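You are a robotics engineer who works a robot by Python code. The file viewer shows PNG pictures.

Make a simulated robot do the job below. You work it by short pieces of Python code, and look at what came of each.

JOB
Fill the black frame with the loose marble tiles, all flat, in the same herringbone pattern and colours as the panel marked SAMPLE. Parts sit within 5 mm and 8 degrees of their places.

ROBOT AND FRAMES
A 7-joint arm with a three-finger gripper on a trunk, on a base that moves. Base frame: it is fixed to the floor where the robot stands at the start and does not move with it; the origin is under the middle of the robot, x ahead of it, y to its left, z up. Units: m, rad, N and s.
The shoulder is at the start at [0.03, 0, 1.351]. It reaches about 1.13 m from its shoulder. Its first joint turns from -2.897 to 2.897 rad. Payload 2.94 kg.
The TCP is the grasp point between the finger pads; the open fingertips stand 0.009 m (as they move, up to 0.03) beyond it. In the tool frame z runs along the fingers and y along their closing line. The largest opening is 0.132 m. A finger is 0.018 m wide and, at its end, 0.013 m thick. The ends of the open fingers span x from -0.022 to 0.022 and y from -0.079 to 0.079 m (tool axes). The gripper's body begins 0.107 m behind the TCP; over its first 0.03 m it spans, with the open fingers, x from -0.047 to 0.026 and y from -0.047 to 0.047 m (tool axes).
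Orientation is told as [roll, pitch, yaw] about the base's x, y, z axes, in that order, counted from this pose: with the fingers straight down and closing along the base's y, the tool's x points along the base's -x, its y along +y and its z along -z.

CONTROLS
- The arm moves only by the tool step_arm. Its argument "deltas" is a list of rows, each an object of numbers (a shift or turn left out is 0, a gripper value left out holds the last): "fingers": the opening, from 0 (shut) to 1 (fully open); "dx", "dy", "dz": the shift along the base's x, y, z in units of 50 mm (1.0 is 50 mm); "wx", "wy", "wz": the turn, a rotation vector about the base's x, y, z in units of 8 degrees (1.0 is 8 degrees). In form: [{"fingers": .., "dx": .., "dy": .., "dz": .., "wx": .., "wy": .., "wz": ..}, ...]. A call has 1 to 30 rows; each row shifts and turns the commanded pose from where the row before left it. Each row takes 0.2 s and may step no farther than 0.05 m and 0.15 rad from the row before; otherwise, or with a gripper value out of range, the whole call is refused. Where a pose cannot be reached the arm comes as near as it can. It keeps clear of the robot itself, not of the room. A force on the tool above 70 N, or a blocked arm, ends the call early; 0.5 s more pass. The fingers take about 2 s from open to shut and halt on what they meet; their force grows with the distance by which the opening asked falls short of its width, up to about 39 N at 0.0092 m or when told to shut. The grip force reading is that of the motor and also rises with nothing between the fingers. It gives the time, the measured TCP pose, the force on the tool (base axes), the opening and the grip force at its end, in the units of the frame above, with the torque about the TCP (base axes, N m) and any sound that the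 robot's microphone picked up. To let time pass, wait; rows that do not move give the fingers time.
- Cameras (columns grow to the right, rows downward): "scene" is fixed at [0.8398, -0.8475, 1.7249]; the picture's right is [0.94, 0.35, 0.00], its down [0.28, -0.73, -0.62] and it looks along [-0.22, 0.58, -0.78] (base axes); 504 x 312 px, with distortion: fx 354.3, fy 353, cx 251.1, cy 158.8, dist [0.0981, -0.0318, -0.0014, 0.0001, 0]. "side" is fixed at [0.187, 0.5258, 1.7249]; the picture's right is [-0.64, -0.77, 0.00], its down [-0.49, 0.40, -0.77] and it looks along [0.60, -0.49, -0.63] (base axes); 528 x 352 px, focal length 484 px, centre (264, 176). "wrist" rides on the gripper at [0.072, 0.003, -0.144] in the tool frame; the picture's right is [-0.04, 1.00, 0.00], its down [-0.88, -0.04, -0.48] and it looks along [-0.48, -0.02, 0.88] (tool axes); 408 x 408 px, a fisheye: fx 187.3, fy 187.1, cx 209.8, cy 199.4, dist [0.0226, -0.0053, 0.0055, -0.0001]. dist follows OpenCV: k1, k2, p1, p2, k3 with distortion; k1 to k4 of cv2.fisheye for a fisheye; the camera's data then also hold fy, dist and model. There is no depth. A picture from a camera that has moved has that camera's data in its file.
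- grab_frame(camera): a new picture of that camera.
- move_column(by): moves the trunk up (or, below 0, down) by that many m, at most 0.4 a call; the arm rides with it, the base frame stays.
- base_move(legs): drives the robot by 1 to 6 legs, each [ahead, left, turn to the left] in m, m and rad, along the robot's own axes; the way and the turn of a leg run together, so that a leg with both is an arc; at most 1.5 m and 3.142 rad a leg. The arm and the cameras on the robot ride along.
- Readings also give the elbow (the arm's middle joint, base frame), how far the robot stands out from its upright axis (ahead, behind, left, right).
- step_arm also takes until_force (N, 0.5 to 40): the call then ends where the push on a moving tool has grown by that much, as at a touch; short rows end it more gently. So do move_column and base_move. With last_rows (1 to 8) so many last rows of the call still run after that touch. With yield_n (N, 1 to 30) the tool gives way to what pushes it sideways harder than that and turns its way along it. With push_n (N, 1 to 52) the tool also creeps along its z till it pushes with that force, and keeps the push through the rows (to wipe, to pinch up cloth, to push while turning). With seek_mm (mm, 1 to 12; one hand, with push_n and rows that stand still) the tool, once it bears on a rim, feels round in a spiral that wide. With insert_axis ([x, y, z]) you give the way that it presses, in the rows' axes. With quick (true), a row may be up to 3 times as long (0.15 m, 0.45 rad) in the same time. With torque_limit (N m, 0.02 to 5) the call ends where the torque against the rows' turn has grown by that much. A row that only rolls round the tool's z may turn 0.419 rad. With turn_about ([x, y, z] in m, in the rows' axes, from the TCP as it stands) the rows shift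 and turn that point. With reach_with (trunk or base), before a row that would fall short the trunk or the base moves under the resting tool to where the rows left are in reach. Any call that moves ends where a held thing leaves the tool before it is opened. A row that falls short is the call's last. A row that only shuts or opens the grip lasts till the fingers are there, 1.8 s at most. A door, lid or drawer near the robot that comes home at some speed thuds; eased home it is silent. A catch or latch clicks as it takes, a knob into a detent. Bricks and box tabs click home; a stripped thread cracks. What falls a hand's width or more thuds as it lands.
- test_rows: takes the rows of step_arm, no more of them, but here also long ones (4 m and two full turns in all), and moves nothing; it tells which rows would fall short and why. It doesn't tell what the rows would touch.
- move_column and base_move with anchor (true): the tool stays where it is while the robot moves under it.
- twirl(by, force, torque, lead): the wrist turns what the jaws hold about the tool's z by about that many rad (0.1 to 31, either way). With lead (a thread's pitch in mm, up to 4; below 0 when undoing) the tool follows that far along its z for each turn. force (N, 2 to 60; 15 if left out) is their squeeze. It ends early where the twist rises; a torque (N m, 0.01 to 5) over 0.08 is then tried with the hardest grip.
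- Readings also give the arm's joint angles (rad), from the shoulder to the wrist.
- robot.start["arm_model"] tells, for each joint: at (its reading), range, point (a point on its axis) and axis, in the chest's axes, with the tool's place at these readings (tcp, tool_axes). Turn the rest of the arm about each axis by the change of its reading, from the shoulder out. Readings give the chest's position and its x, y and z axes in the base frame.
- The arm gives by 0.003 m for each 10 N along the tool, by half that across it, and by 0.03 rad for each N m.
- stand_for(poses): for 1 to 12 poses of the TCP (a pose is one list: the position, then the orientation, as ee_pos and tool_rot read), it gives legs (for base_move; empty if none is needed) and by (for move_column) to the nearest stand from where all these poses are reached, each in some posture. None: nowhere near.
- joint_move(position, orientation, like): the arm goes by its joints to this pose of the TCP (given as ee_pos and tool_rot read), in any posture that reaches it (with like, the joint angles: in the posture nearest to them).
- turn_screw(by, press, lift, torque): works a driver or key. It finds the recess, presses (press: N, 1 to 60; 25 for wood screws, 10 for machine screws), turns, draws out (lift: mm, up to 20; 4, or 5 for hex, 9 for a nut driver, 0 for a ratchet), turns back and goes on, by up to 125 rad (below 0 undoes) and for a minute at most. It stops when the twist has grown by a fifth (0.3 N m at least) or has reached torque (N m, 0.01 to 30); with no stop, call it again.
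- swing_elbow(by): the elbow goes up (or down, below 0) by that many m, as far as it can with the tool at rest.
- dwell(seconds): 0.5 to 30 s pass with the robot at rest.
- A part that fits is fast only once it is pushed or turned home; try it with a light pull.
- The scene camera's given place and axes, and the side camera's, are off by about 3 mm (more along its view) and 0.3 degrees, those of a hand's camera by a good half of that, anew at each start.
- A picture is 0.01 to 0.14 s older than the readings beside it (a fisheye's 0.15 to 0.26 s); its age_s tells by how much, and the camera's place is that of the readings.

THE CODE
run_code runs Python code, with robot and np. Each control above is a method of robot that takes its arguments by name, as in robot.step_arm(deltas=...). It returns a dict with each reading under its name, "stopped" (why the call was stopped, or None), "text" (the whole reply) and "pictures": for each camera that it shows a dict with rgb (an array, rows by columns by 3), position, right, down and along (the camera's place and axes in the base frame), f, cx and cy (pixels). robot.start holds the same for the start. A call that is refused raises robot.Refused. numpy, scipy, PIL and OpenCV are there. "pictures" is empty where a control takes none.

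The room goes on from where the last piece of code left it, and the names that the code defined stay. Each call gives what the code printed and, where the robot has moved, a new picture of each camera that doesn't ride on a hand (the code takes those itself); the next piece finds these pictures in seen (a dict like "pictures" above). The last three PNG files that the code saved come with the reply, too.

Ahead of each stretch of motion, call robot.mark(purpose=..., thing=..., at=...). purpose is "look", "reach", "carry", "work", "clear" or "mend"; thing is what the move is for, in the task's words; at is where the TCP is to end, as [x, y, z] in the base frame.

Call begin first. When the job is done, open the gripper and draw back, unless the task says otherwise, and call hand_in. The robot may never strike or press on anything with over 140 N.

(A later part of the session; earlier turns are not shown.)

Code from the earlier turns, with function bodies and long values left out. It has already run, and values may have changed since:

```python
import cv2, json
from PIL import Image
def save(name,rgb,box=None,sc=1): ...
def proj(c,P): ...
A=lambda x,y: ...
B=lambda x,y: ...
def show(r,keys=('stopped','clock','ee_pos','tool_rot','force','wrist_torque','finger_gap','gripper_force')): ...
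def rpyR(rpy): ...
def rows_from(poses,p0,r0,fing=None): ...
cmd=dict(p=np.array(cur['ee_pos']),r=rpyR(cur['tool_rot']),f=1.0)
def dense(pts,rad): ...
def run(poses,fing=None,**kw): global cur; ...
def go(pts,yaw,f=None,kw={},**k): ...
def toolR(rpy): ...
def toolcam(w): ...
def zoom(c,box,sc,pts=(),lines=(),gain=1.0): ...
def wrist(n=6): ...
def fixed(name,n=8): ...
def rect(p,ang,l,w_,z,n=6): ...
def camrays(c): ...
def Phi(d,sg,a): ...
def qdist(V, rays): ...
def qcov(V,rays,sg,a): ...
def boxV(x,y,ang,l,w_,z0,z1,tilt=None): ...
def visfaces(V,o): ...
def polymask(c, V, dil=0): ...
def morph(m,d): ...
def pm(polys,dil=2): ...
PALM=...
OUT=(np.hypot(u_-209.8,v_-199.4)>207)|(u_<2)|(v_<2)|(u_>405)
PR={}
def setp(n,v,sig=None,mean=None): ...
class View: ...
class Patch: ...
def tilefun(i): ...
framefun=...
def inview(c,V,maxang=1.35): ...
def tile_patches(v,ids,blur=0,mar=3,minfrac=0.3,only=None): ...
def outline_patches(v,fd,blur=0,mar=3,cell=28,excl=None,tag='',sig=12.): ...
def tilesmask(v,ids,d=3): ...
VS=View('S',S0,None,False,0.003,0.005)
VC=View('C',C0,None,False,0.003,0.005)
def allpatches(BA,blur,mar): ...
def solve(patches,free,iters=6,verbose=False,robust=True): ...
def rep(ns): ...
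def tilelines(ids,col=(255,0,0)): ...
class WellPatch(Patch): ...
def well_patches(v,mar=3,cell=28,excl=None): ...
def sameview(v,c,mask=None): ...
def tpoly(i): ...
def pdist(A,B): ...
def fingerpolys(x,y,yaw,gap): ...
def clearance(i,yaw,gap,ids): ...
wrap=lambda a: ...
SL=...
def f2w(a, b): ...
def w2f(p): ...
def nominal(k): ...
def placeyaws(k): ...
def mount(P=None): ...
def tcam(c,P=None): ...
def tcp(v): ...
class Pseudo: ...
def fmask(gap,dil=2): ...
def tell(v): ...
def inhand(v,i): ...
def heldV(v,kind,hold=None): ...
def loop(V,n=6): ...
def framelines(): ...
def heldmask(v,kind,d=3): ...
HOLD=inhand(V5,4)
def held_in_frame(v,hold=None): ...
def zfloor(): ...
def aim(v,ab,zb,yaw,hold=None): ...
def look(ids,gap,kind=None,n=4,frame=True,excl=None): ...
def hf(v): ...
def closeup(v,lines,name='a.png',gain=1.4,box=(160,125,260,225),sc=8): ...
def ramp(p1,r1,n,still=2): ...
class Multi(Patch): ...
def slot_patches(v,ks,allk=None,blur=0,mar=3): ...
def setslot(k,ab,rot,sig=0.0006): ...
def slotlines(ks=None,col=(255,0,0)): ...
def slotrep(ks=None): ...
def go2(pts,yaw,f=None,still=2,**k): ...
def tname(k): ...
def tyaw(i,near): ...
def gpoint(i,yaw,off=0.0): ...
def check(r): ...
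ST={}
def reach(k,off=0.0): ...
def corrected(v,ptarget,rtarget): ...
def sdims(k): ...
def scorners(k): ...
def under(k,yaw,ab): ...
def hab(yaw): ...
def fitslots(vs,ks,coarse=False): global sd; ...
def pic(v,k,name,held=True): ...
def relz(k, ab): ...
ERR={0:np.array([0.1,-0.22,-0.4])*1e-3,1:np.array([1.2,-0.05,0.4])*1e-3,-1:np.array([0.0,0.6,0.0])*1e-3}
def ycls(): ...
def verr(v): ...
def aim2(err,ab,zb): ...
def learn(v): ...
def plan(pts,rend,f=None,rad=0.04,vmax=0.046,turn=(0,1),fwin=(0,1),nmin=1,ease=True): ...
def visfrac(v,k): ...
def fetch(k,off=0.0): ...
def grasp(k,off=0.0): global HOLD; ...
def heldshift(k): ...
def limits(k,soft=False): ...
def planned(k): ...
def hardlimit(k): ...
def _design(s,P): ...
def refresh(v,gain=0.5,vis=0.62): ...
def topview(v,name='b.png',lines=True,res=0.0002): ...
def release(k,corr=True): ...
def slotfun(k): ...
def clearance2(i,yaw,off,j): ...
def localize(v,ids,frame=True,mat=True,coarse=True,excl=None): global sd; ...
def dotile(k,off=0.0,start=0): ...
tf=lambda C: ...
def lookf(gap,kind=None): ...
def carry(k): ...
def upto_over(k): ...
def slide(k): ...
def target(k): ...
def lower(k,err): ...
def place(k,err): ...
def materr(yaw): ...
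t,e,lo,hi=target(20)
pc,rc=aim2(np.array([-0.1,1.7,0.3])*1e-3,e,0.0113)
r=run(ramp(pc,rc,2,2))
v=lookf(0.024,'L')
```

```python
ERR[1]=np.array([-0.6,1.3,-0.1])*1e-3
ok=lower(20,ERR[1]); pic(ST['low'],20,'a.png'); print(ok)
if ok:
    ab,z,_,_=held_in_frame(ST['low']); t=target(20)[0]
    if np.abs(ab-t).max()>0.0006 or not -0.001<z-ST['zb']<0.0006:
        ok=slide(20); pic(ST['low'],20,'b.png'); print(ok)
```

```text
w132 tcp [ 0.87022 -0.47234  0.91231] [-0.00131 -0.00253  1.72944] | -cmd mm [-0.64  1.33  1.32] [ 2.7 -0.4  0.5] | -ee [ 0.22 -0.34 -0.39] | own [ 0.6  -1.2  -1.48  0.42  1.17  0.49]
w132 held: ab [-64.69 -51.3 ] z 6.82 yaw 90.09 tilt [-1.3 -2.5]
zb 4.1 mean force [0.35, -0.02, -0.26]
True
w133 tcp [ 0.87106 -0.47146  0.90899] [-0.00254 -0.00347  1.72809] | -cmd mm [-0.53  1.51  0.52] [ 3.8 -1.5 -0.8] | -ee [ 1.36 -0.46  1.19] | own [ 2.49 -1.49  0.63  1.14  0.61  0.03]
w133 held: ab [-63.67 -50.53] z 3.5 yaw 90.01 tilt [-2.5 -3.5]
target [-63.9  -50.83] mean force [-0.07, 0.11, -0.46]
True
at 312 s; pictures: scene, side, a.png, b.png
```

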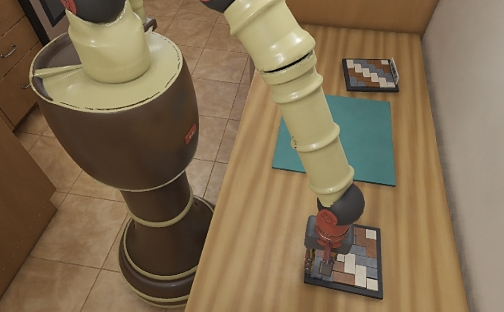

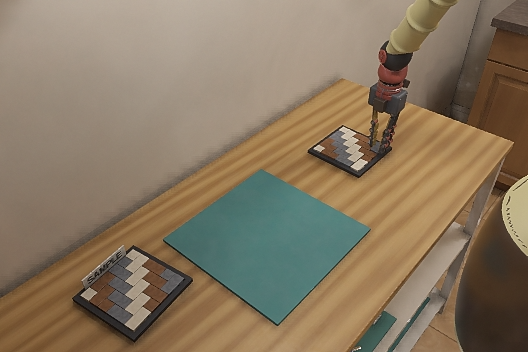

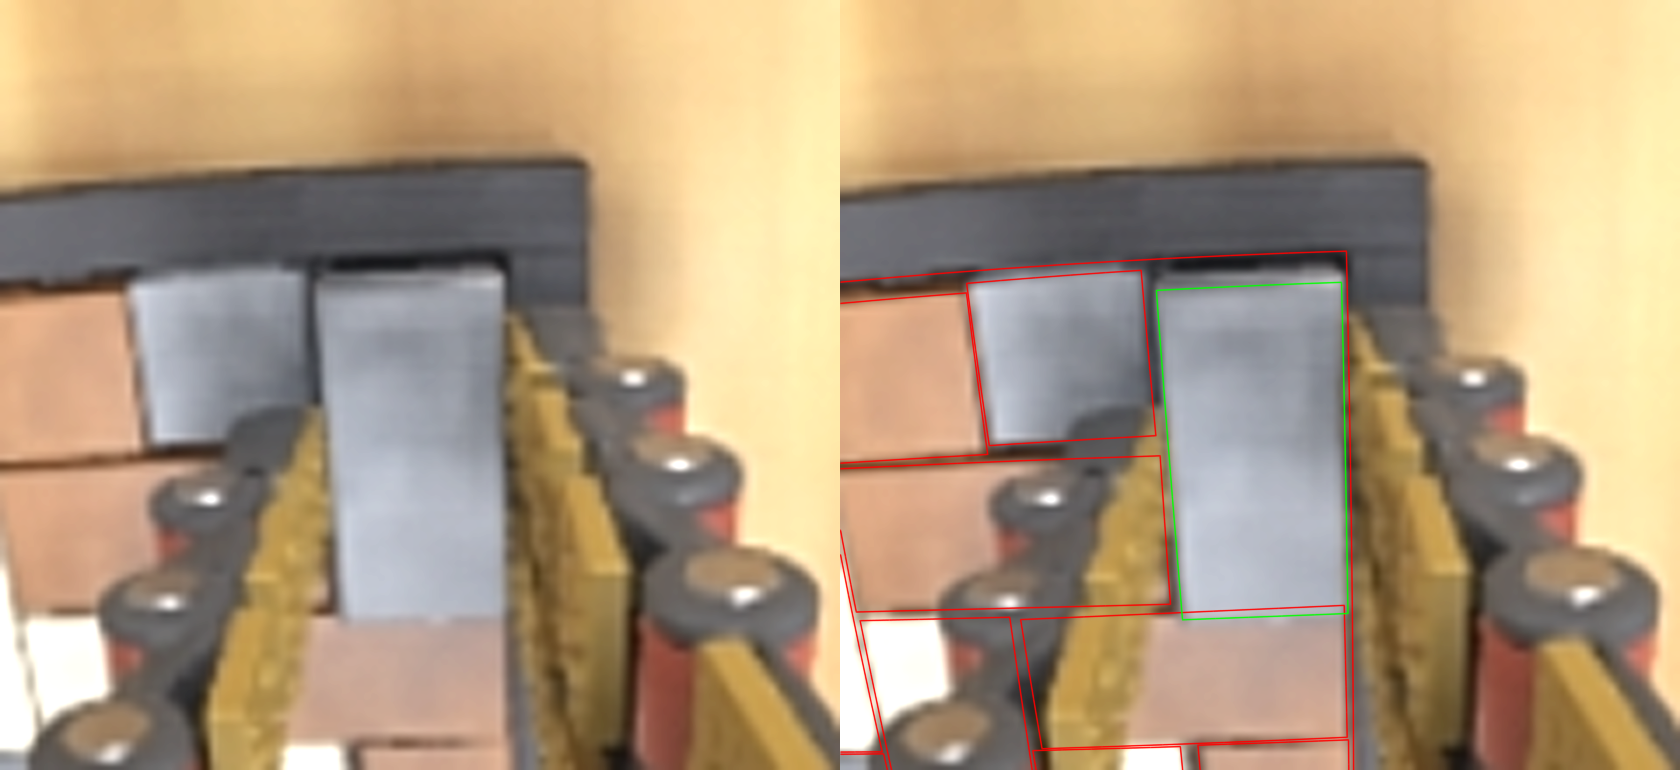

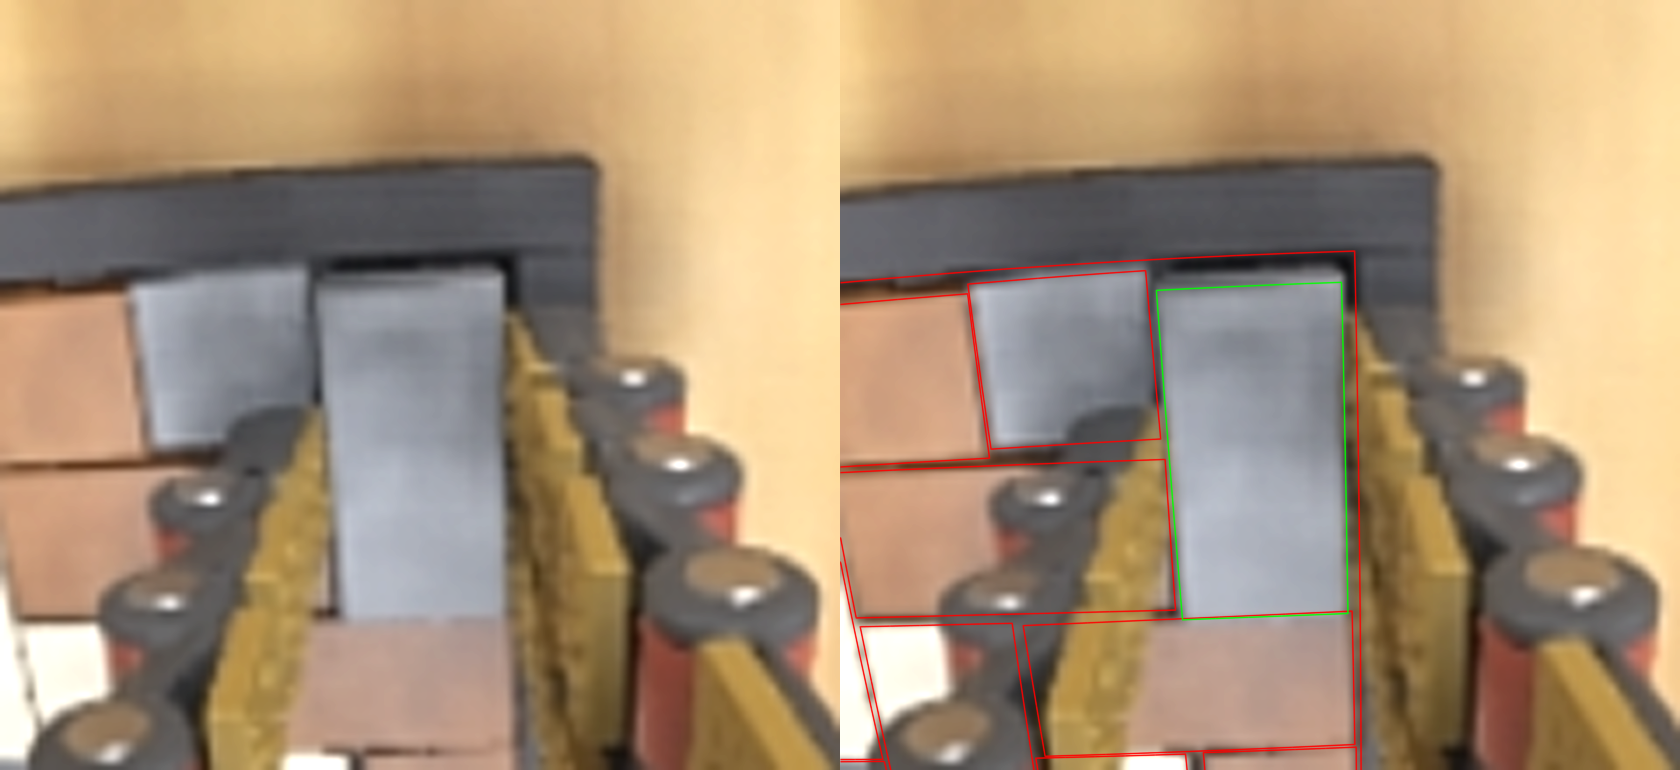

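```python
ok=release(20); refresh(ST['rel']); pic(ST['rel'],20,'a.png',False); print(ok); slotrep([19,20])
if ok:
    p0=cmd['p']; pe=np.array([0.875,-0.345,1.005])
    robot.mark(purpose='clear',thing='filled black frame',at=list(pe))
    r=go2([[p0[0],p0[1],0.97],pe],ST['yp'],f=1.0,rad=0.04,vmax=0.035,fwin=(0.2,0.9),still=3); print(r['text'])
    w=wrist(8); save('b.png',w['rgb'],None,3)
```

```text
w134 tcp [ 0.87072 -0.47076  0.90894] [ 0.00018 -0.00334  1.72936] | -cmd mm [-0.88  2.21  0.05] [3.3 1.2 0.5] | -ee [-1.28 -0.46 -0.36] | own [-0.07 -0.21 -0.5   1.51  1.75  1.01]
20: -64.11,-50.08,0.6
seen - expected, hand axes [0.45 0.43] rms [8.9] force [0.0, -0.2, 1.0] gap 0.036
refresh 0:0.1,-0.2 1:0.1,0.7 4:0.1,0.3 7:0.2,-0.1 8:-0.1,-0.1 9:0.0,0.1 10:0.3,-0.0 11:0.2,0.1 13:-0.0,0.1 14:-0.1,0.1 15:0.0,0.5 17:0.3,0.2 18:0.6,-0.1 19:0.5,-0.2 20:0.0,-0.0
True
19: -37.07,-65.66,0.5; 20: -64.10,-50.09,0.6
clock: 316.4
ee_pos: [0.8735, -0.3428, 1.0036]
tool_rot: [-0.001, 0.003, 1.726]
force: [0.5, 0.0, -0.5]
mean force: [-0.04, 0.07, 0.01]
wrist_torque: [0.01, -0.03, -0.01]
finger_gap: 0.1316
gripper_force: 0.1
joint angles: [0.141, 0.555, 0.611, 1.365, -0.002, 0.602, -1.864]
elbow: [0.5974, -0.3068, 1.5897]
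joints allow a turn about the tool's z of: [4.887, -1.047]
trunk travel left (down, up): [-0.415, 0.125]
robot x, y, heading: [0.2326, -0.2593, 0.007]
stands out: [0.73, 0.289, 0.272, 0.27]
chest position: [0.2401, -0.2583, 1.3506]
chest axes: [[1.0, 0.0016, -0.0056], [-0.0016, 1.0, -0.0002], [0.0056, 0.0002, 1.0]]
at 316 s; pictures: scene, side, a.png, b.png
```

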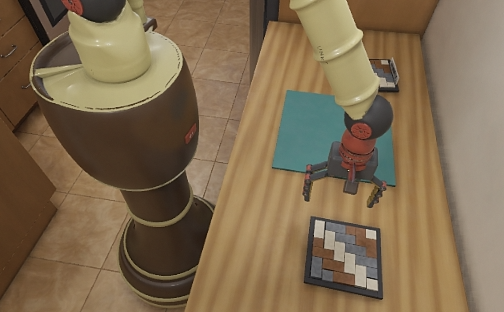

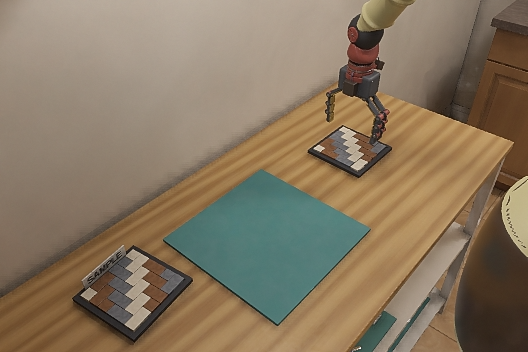

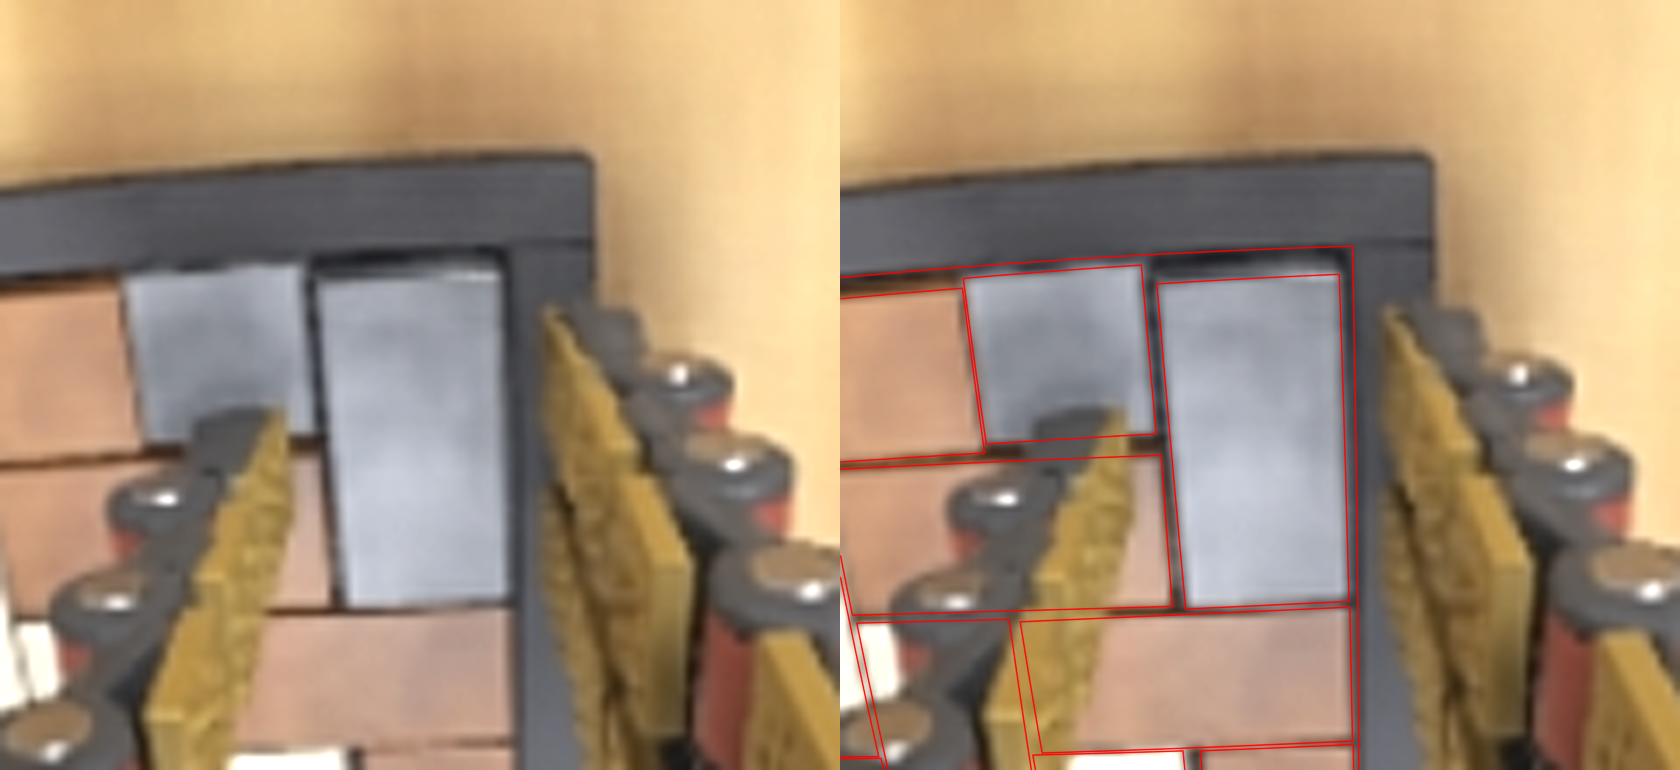

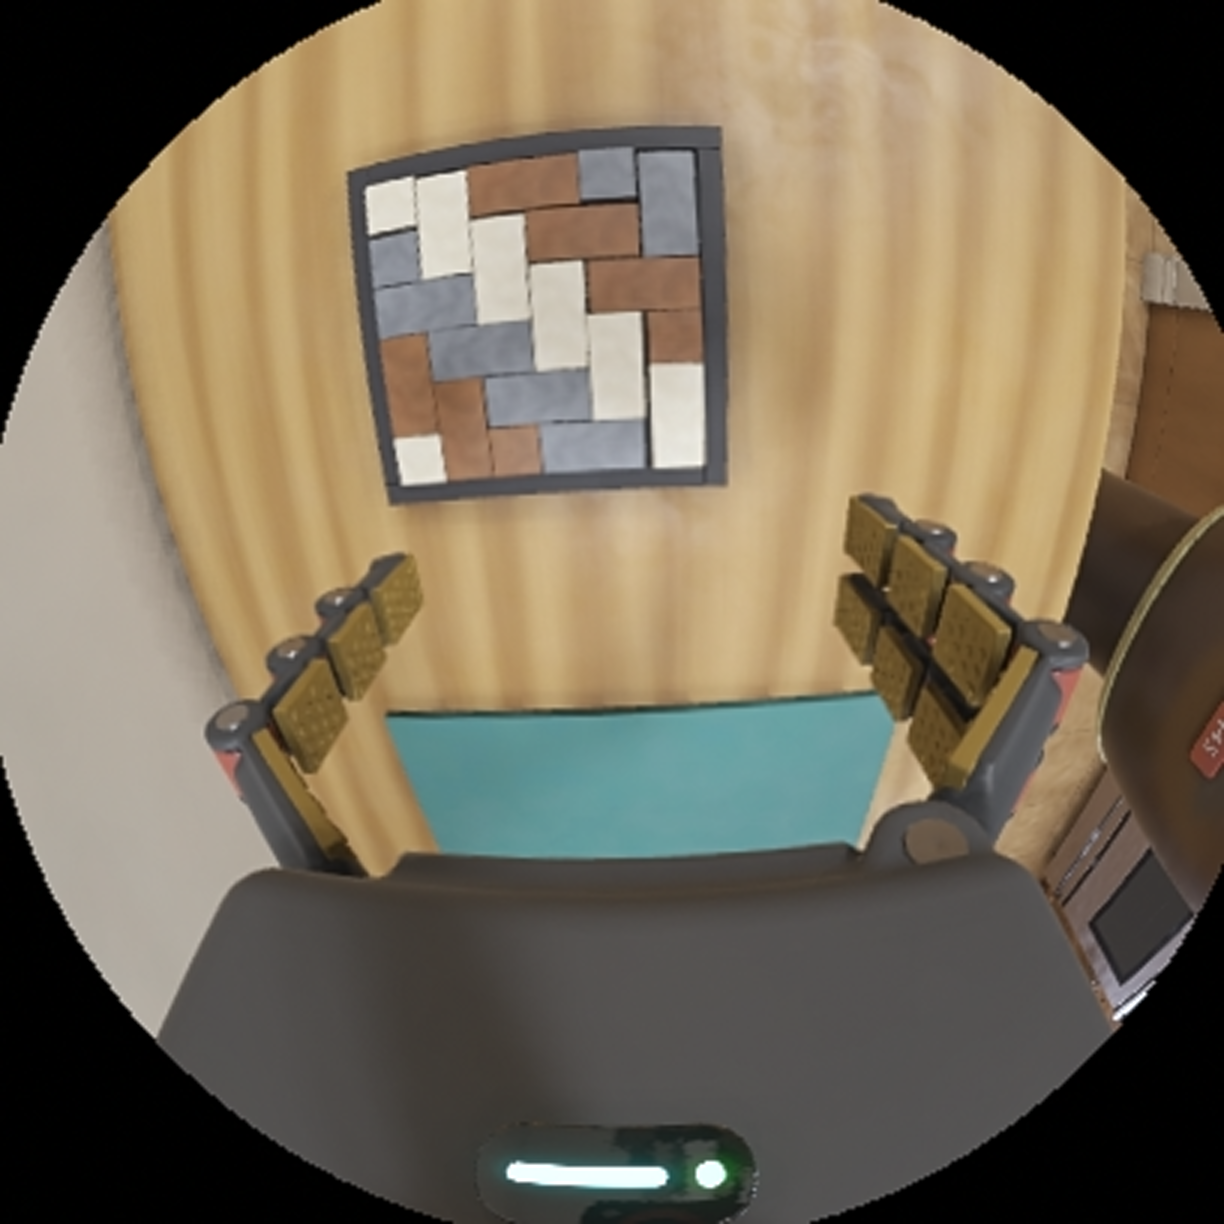

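```python
VE=View('wE',w,pm([PALM])|OUT,st=0.001,sr=0.002)
for blur,mar in ((1.0,4),(0,3),(0,3)): solve(outline_patches(VE,framefun,blur,mar,tag='fr',sig=25.),VE.own,4)
refresh(VE,gain=1.0)
worst=0
for k in range(21):
    d=(np.array([PR[f's{k}a'],PR[f's{k}b']])-nominal(k))*1e3; worst=max(worst,np.hypot(*d))
    print(k,SL[k],d.round(1),round(float(np.hypot(*d)),1),'deg',round(np.degrees(PR[f's{k}r']),1))
print('worst',worst)
a=topview(VE,None,False,0.0003)
SE=fixed('side',8); CE=fixed('scene',8); vs=sameview(VS,SE); vc=sameview(VC,CE)
def sampleview(c,res=0.0003):
    ctr=np.array([0.8706,0.3284,zfloor()+PR['th']]); an=np.radians(17.5); u1=np.array([np.cos(an),np.sin(an),0]); u2=np.array([-np.sin(an),np.cos(an),0])
    n=int(0.2/res); aa=0.1-np.arange(n)*res; A_,B_=np.meshgrid(aa,aa,indexing='ij'); uv=proj(c,ctr+A_.ravel()[:,None]*u1+B_.ravel()[:,None]*u2).astype(np.float32)
    return np.clip(cv2.remap(c['rgb'],uv[:,0].reshape(n,n),uv[:,1].reshape(n,n),cv2.INTER_CUBIC)*1.25,0,255).astype(np.uint8)
Image.fromarray(np.hstack([sampleview(vs.cam()),a])).save('a.png')
Image.fromarray(np.hstack([topview(vc,None,True,0.0003),topview(vs,None,True,0.0003)])).save('b.png')
Image.fromarray(np.hstack([zoom(vc.cam(),np.array([298,210,392,304]),9,gain=1.3),zoom(vs.cam(),np.array([303,105,397,199]),9,gain=1.3)])).save('c.png')
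# did the frame move?
old=dict(PR); solve(outline_patches(vc,framefun,0,2,tag='fr'),['fx','fy','fa'],5); print('frame shift mm, mrad',[round((PR[n]-old[n])*1e3,1) for n in ('fx','fy','fa')]); PR.update(old)
```

```text
refresh 0:-0.1,-0.1 1:0.0,-0.5 2:0.1,-0.4 3:-0.0,-0.3 4:0.3,-0.3 5:-0.0,-0.1 6:-0.0,-0.1 7:-0.1,0.0 8:-0.2,-0.0 9:-0.3,0.2 10:-0.1,-0.0 11:-0.2,-0.1 12:-0.1,-0.1 13:0.0,-0.2 14:0.1,-0.3 15:0.0,-0.3 16:0.3,-0.3 17:-0.3,-0.1 18:-0.2,0.2 19:-0.1,0.0 20:0.3,0.4
0 ('W', 'S', 0, 0, 'S') [0.7 0.8] 1.0 deg -0.6
1 ('B', 'L', 0, 1.5, 'H') [0.8 1.4] 1.6 deg 0.0
2 ('B', 'L', 1, 0.5, 'H') [1.4 0.6] 1.5 deg -0.0
3 ('B', 'S', 2, 0, 'S') [2.  0.6] 2.1 deg 0.8
4 ('G', 'L', 3.5, 0, 'V') [2.7 0.7] 2.8 deg -0.3
5 ('G', 'L', 2.5, 1, 'V') [1.3 1.2] 1.7 deg 0.1
6 ('G', 'L', 1.5, 2, 'V') [1.3 1.4] 1.9 deg -0.5
7 ('G', 'L', 0.5, 3, 'V') [0.8 2.1] 2.2 deg -0.4
8 ('G', 'S', 0, 4, 'S') [0.9 2.2] 2.3 deg 0.1
9 ('W', 'S', 0, 5, 'S') [0.6 0.5] 0.7 deg 0.0
10 ('W', 'L', 1, 4.5, 'H') [0.7 2.4] 2.5 deg -0.4
11 ('W', 'L', 2, 3.5, 'H') [1.1 2.1] 2.4 deg -0.5
12 ('W', 'L', 3, 2.5, 'H') [1.4 1.5] 2.1 deg -0.8
13 ('W', 'L', 4, 1.5, 'H') [1.9 1.3] 2.3 deg -0.0
14 ('W', 'L', 5, 0.5, 'H') [-0.1  0.7] 0.7 deg 0.0
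15 ('B', 'S', 5, 2, 'S') [0.1 1.1] 1.1 deg 1.1
16 ('B', 'L', 4.5, 3, 'V') [0.7 1.7] 1.8 deg -0.3
17 ('B', 'L', 3.5, 4, 'V') [1.2 1.2] 1.7 deg -0.8
18 ('B', 'L', 2.5, 5, 'V') [1.1 1.2] 1.6 deg 0.6
19 ('G', 'S', 4, 5, 'S') [ 1.8 -0.6] 1.9 deg 0.5
20 ('G', 'L', 5, 4.5, 'H') [1.2 2.3] 2.6 deg 0.7
worst 2.7937888749911526
frame shift mm, mrad [np.float64(0.1), np.float64(0.1), np.float64(0.1)]
at 316 s; pictures: a.png, b.png, c.png
```

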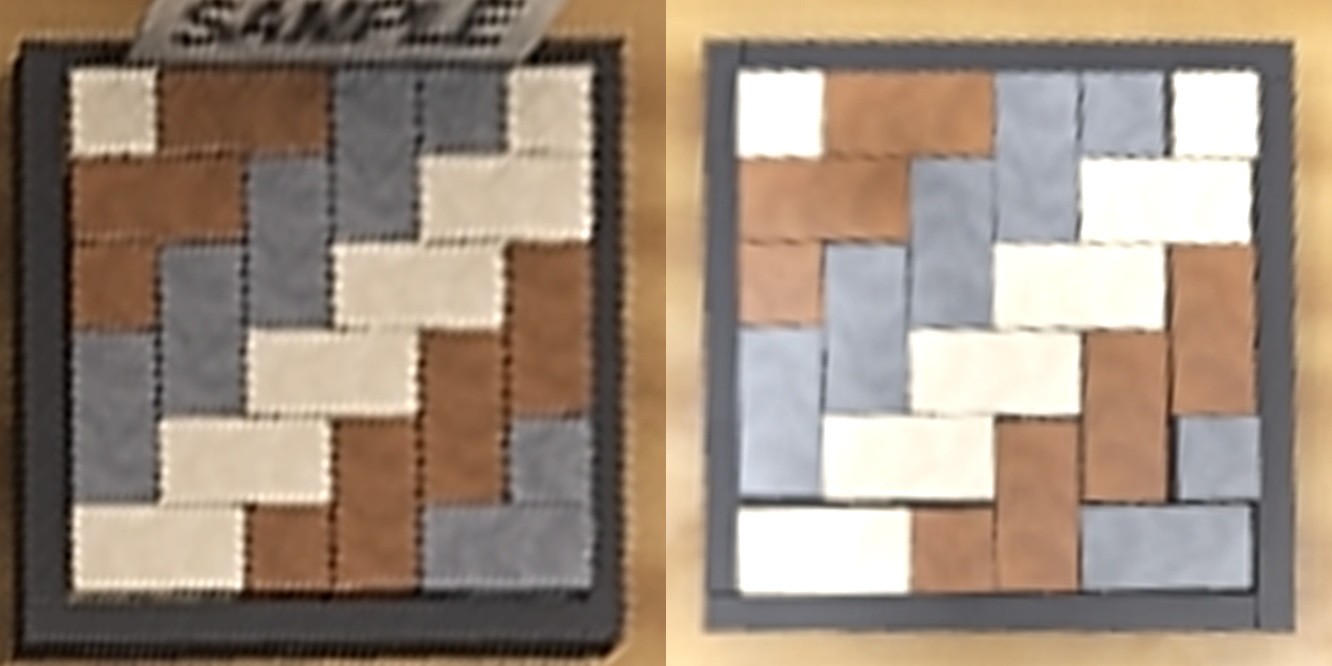

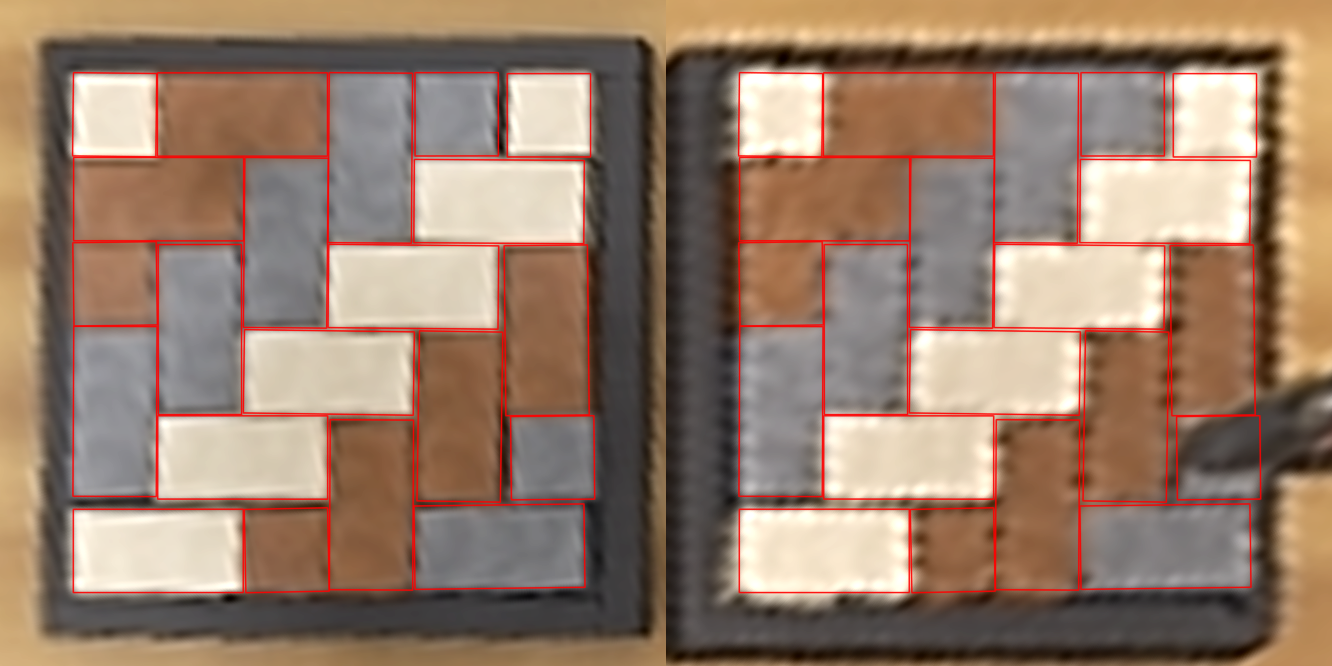

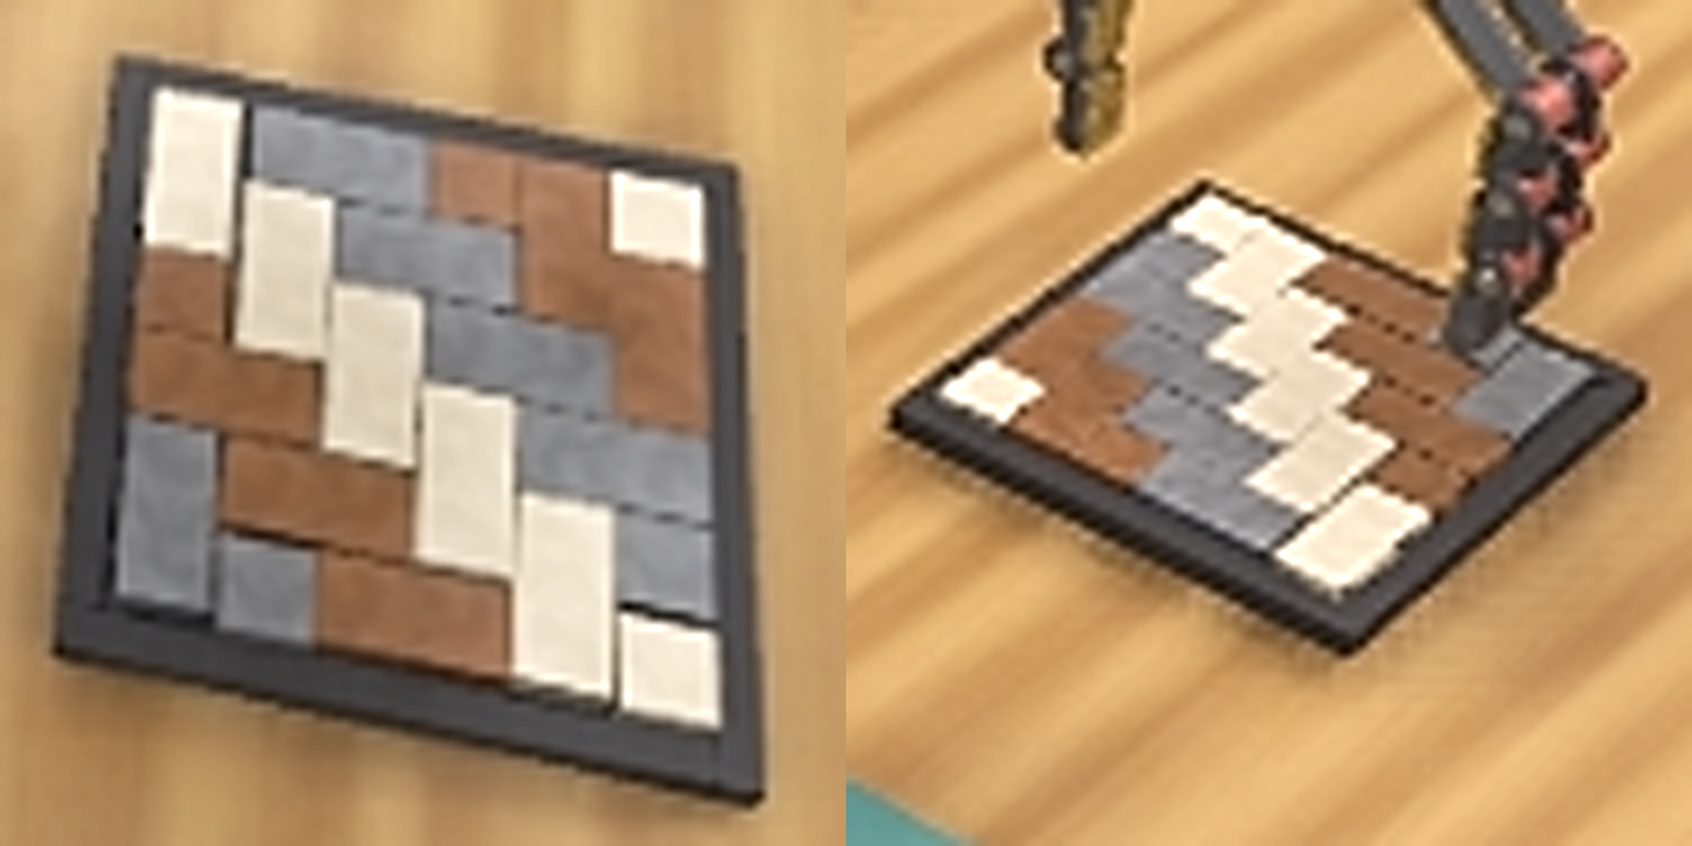

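Request:
hand_in()

```text
Handed in.
```

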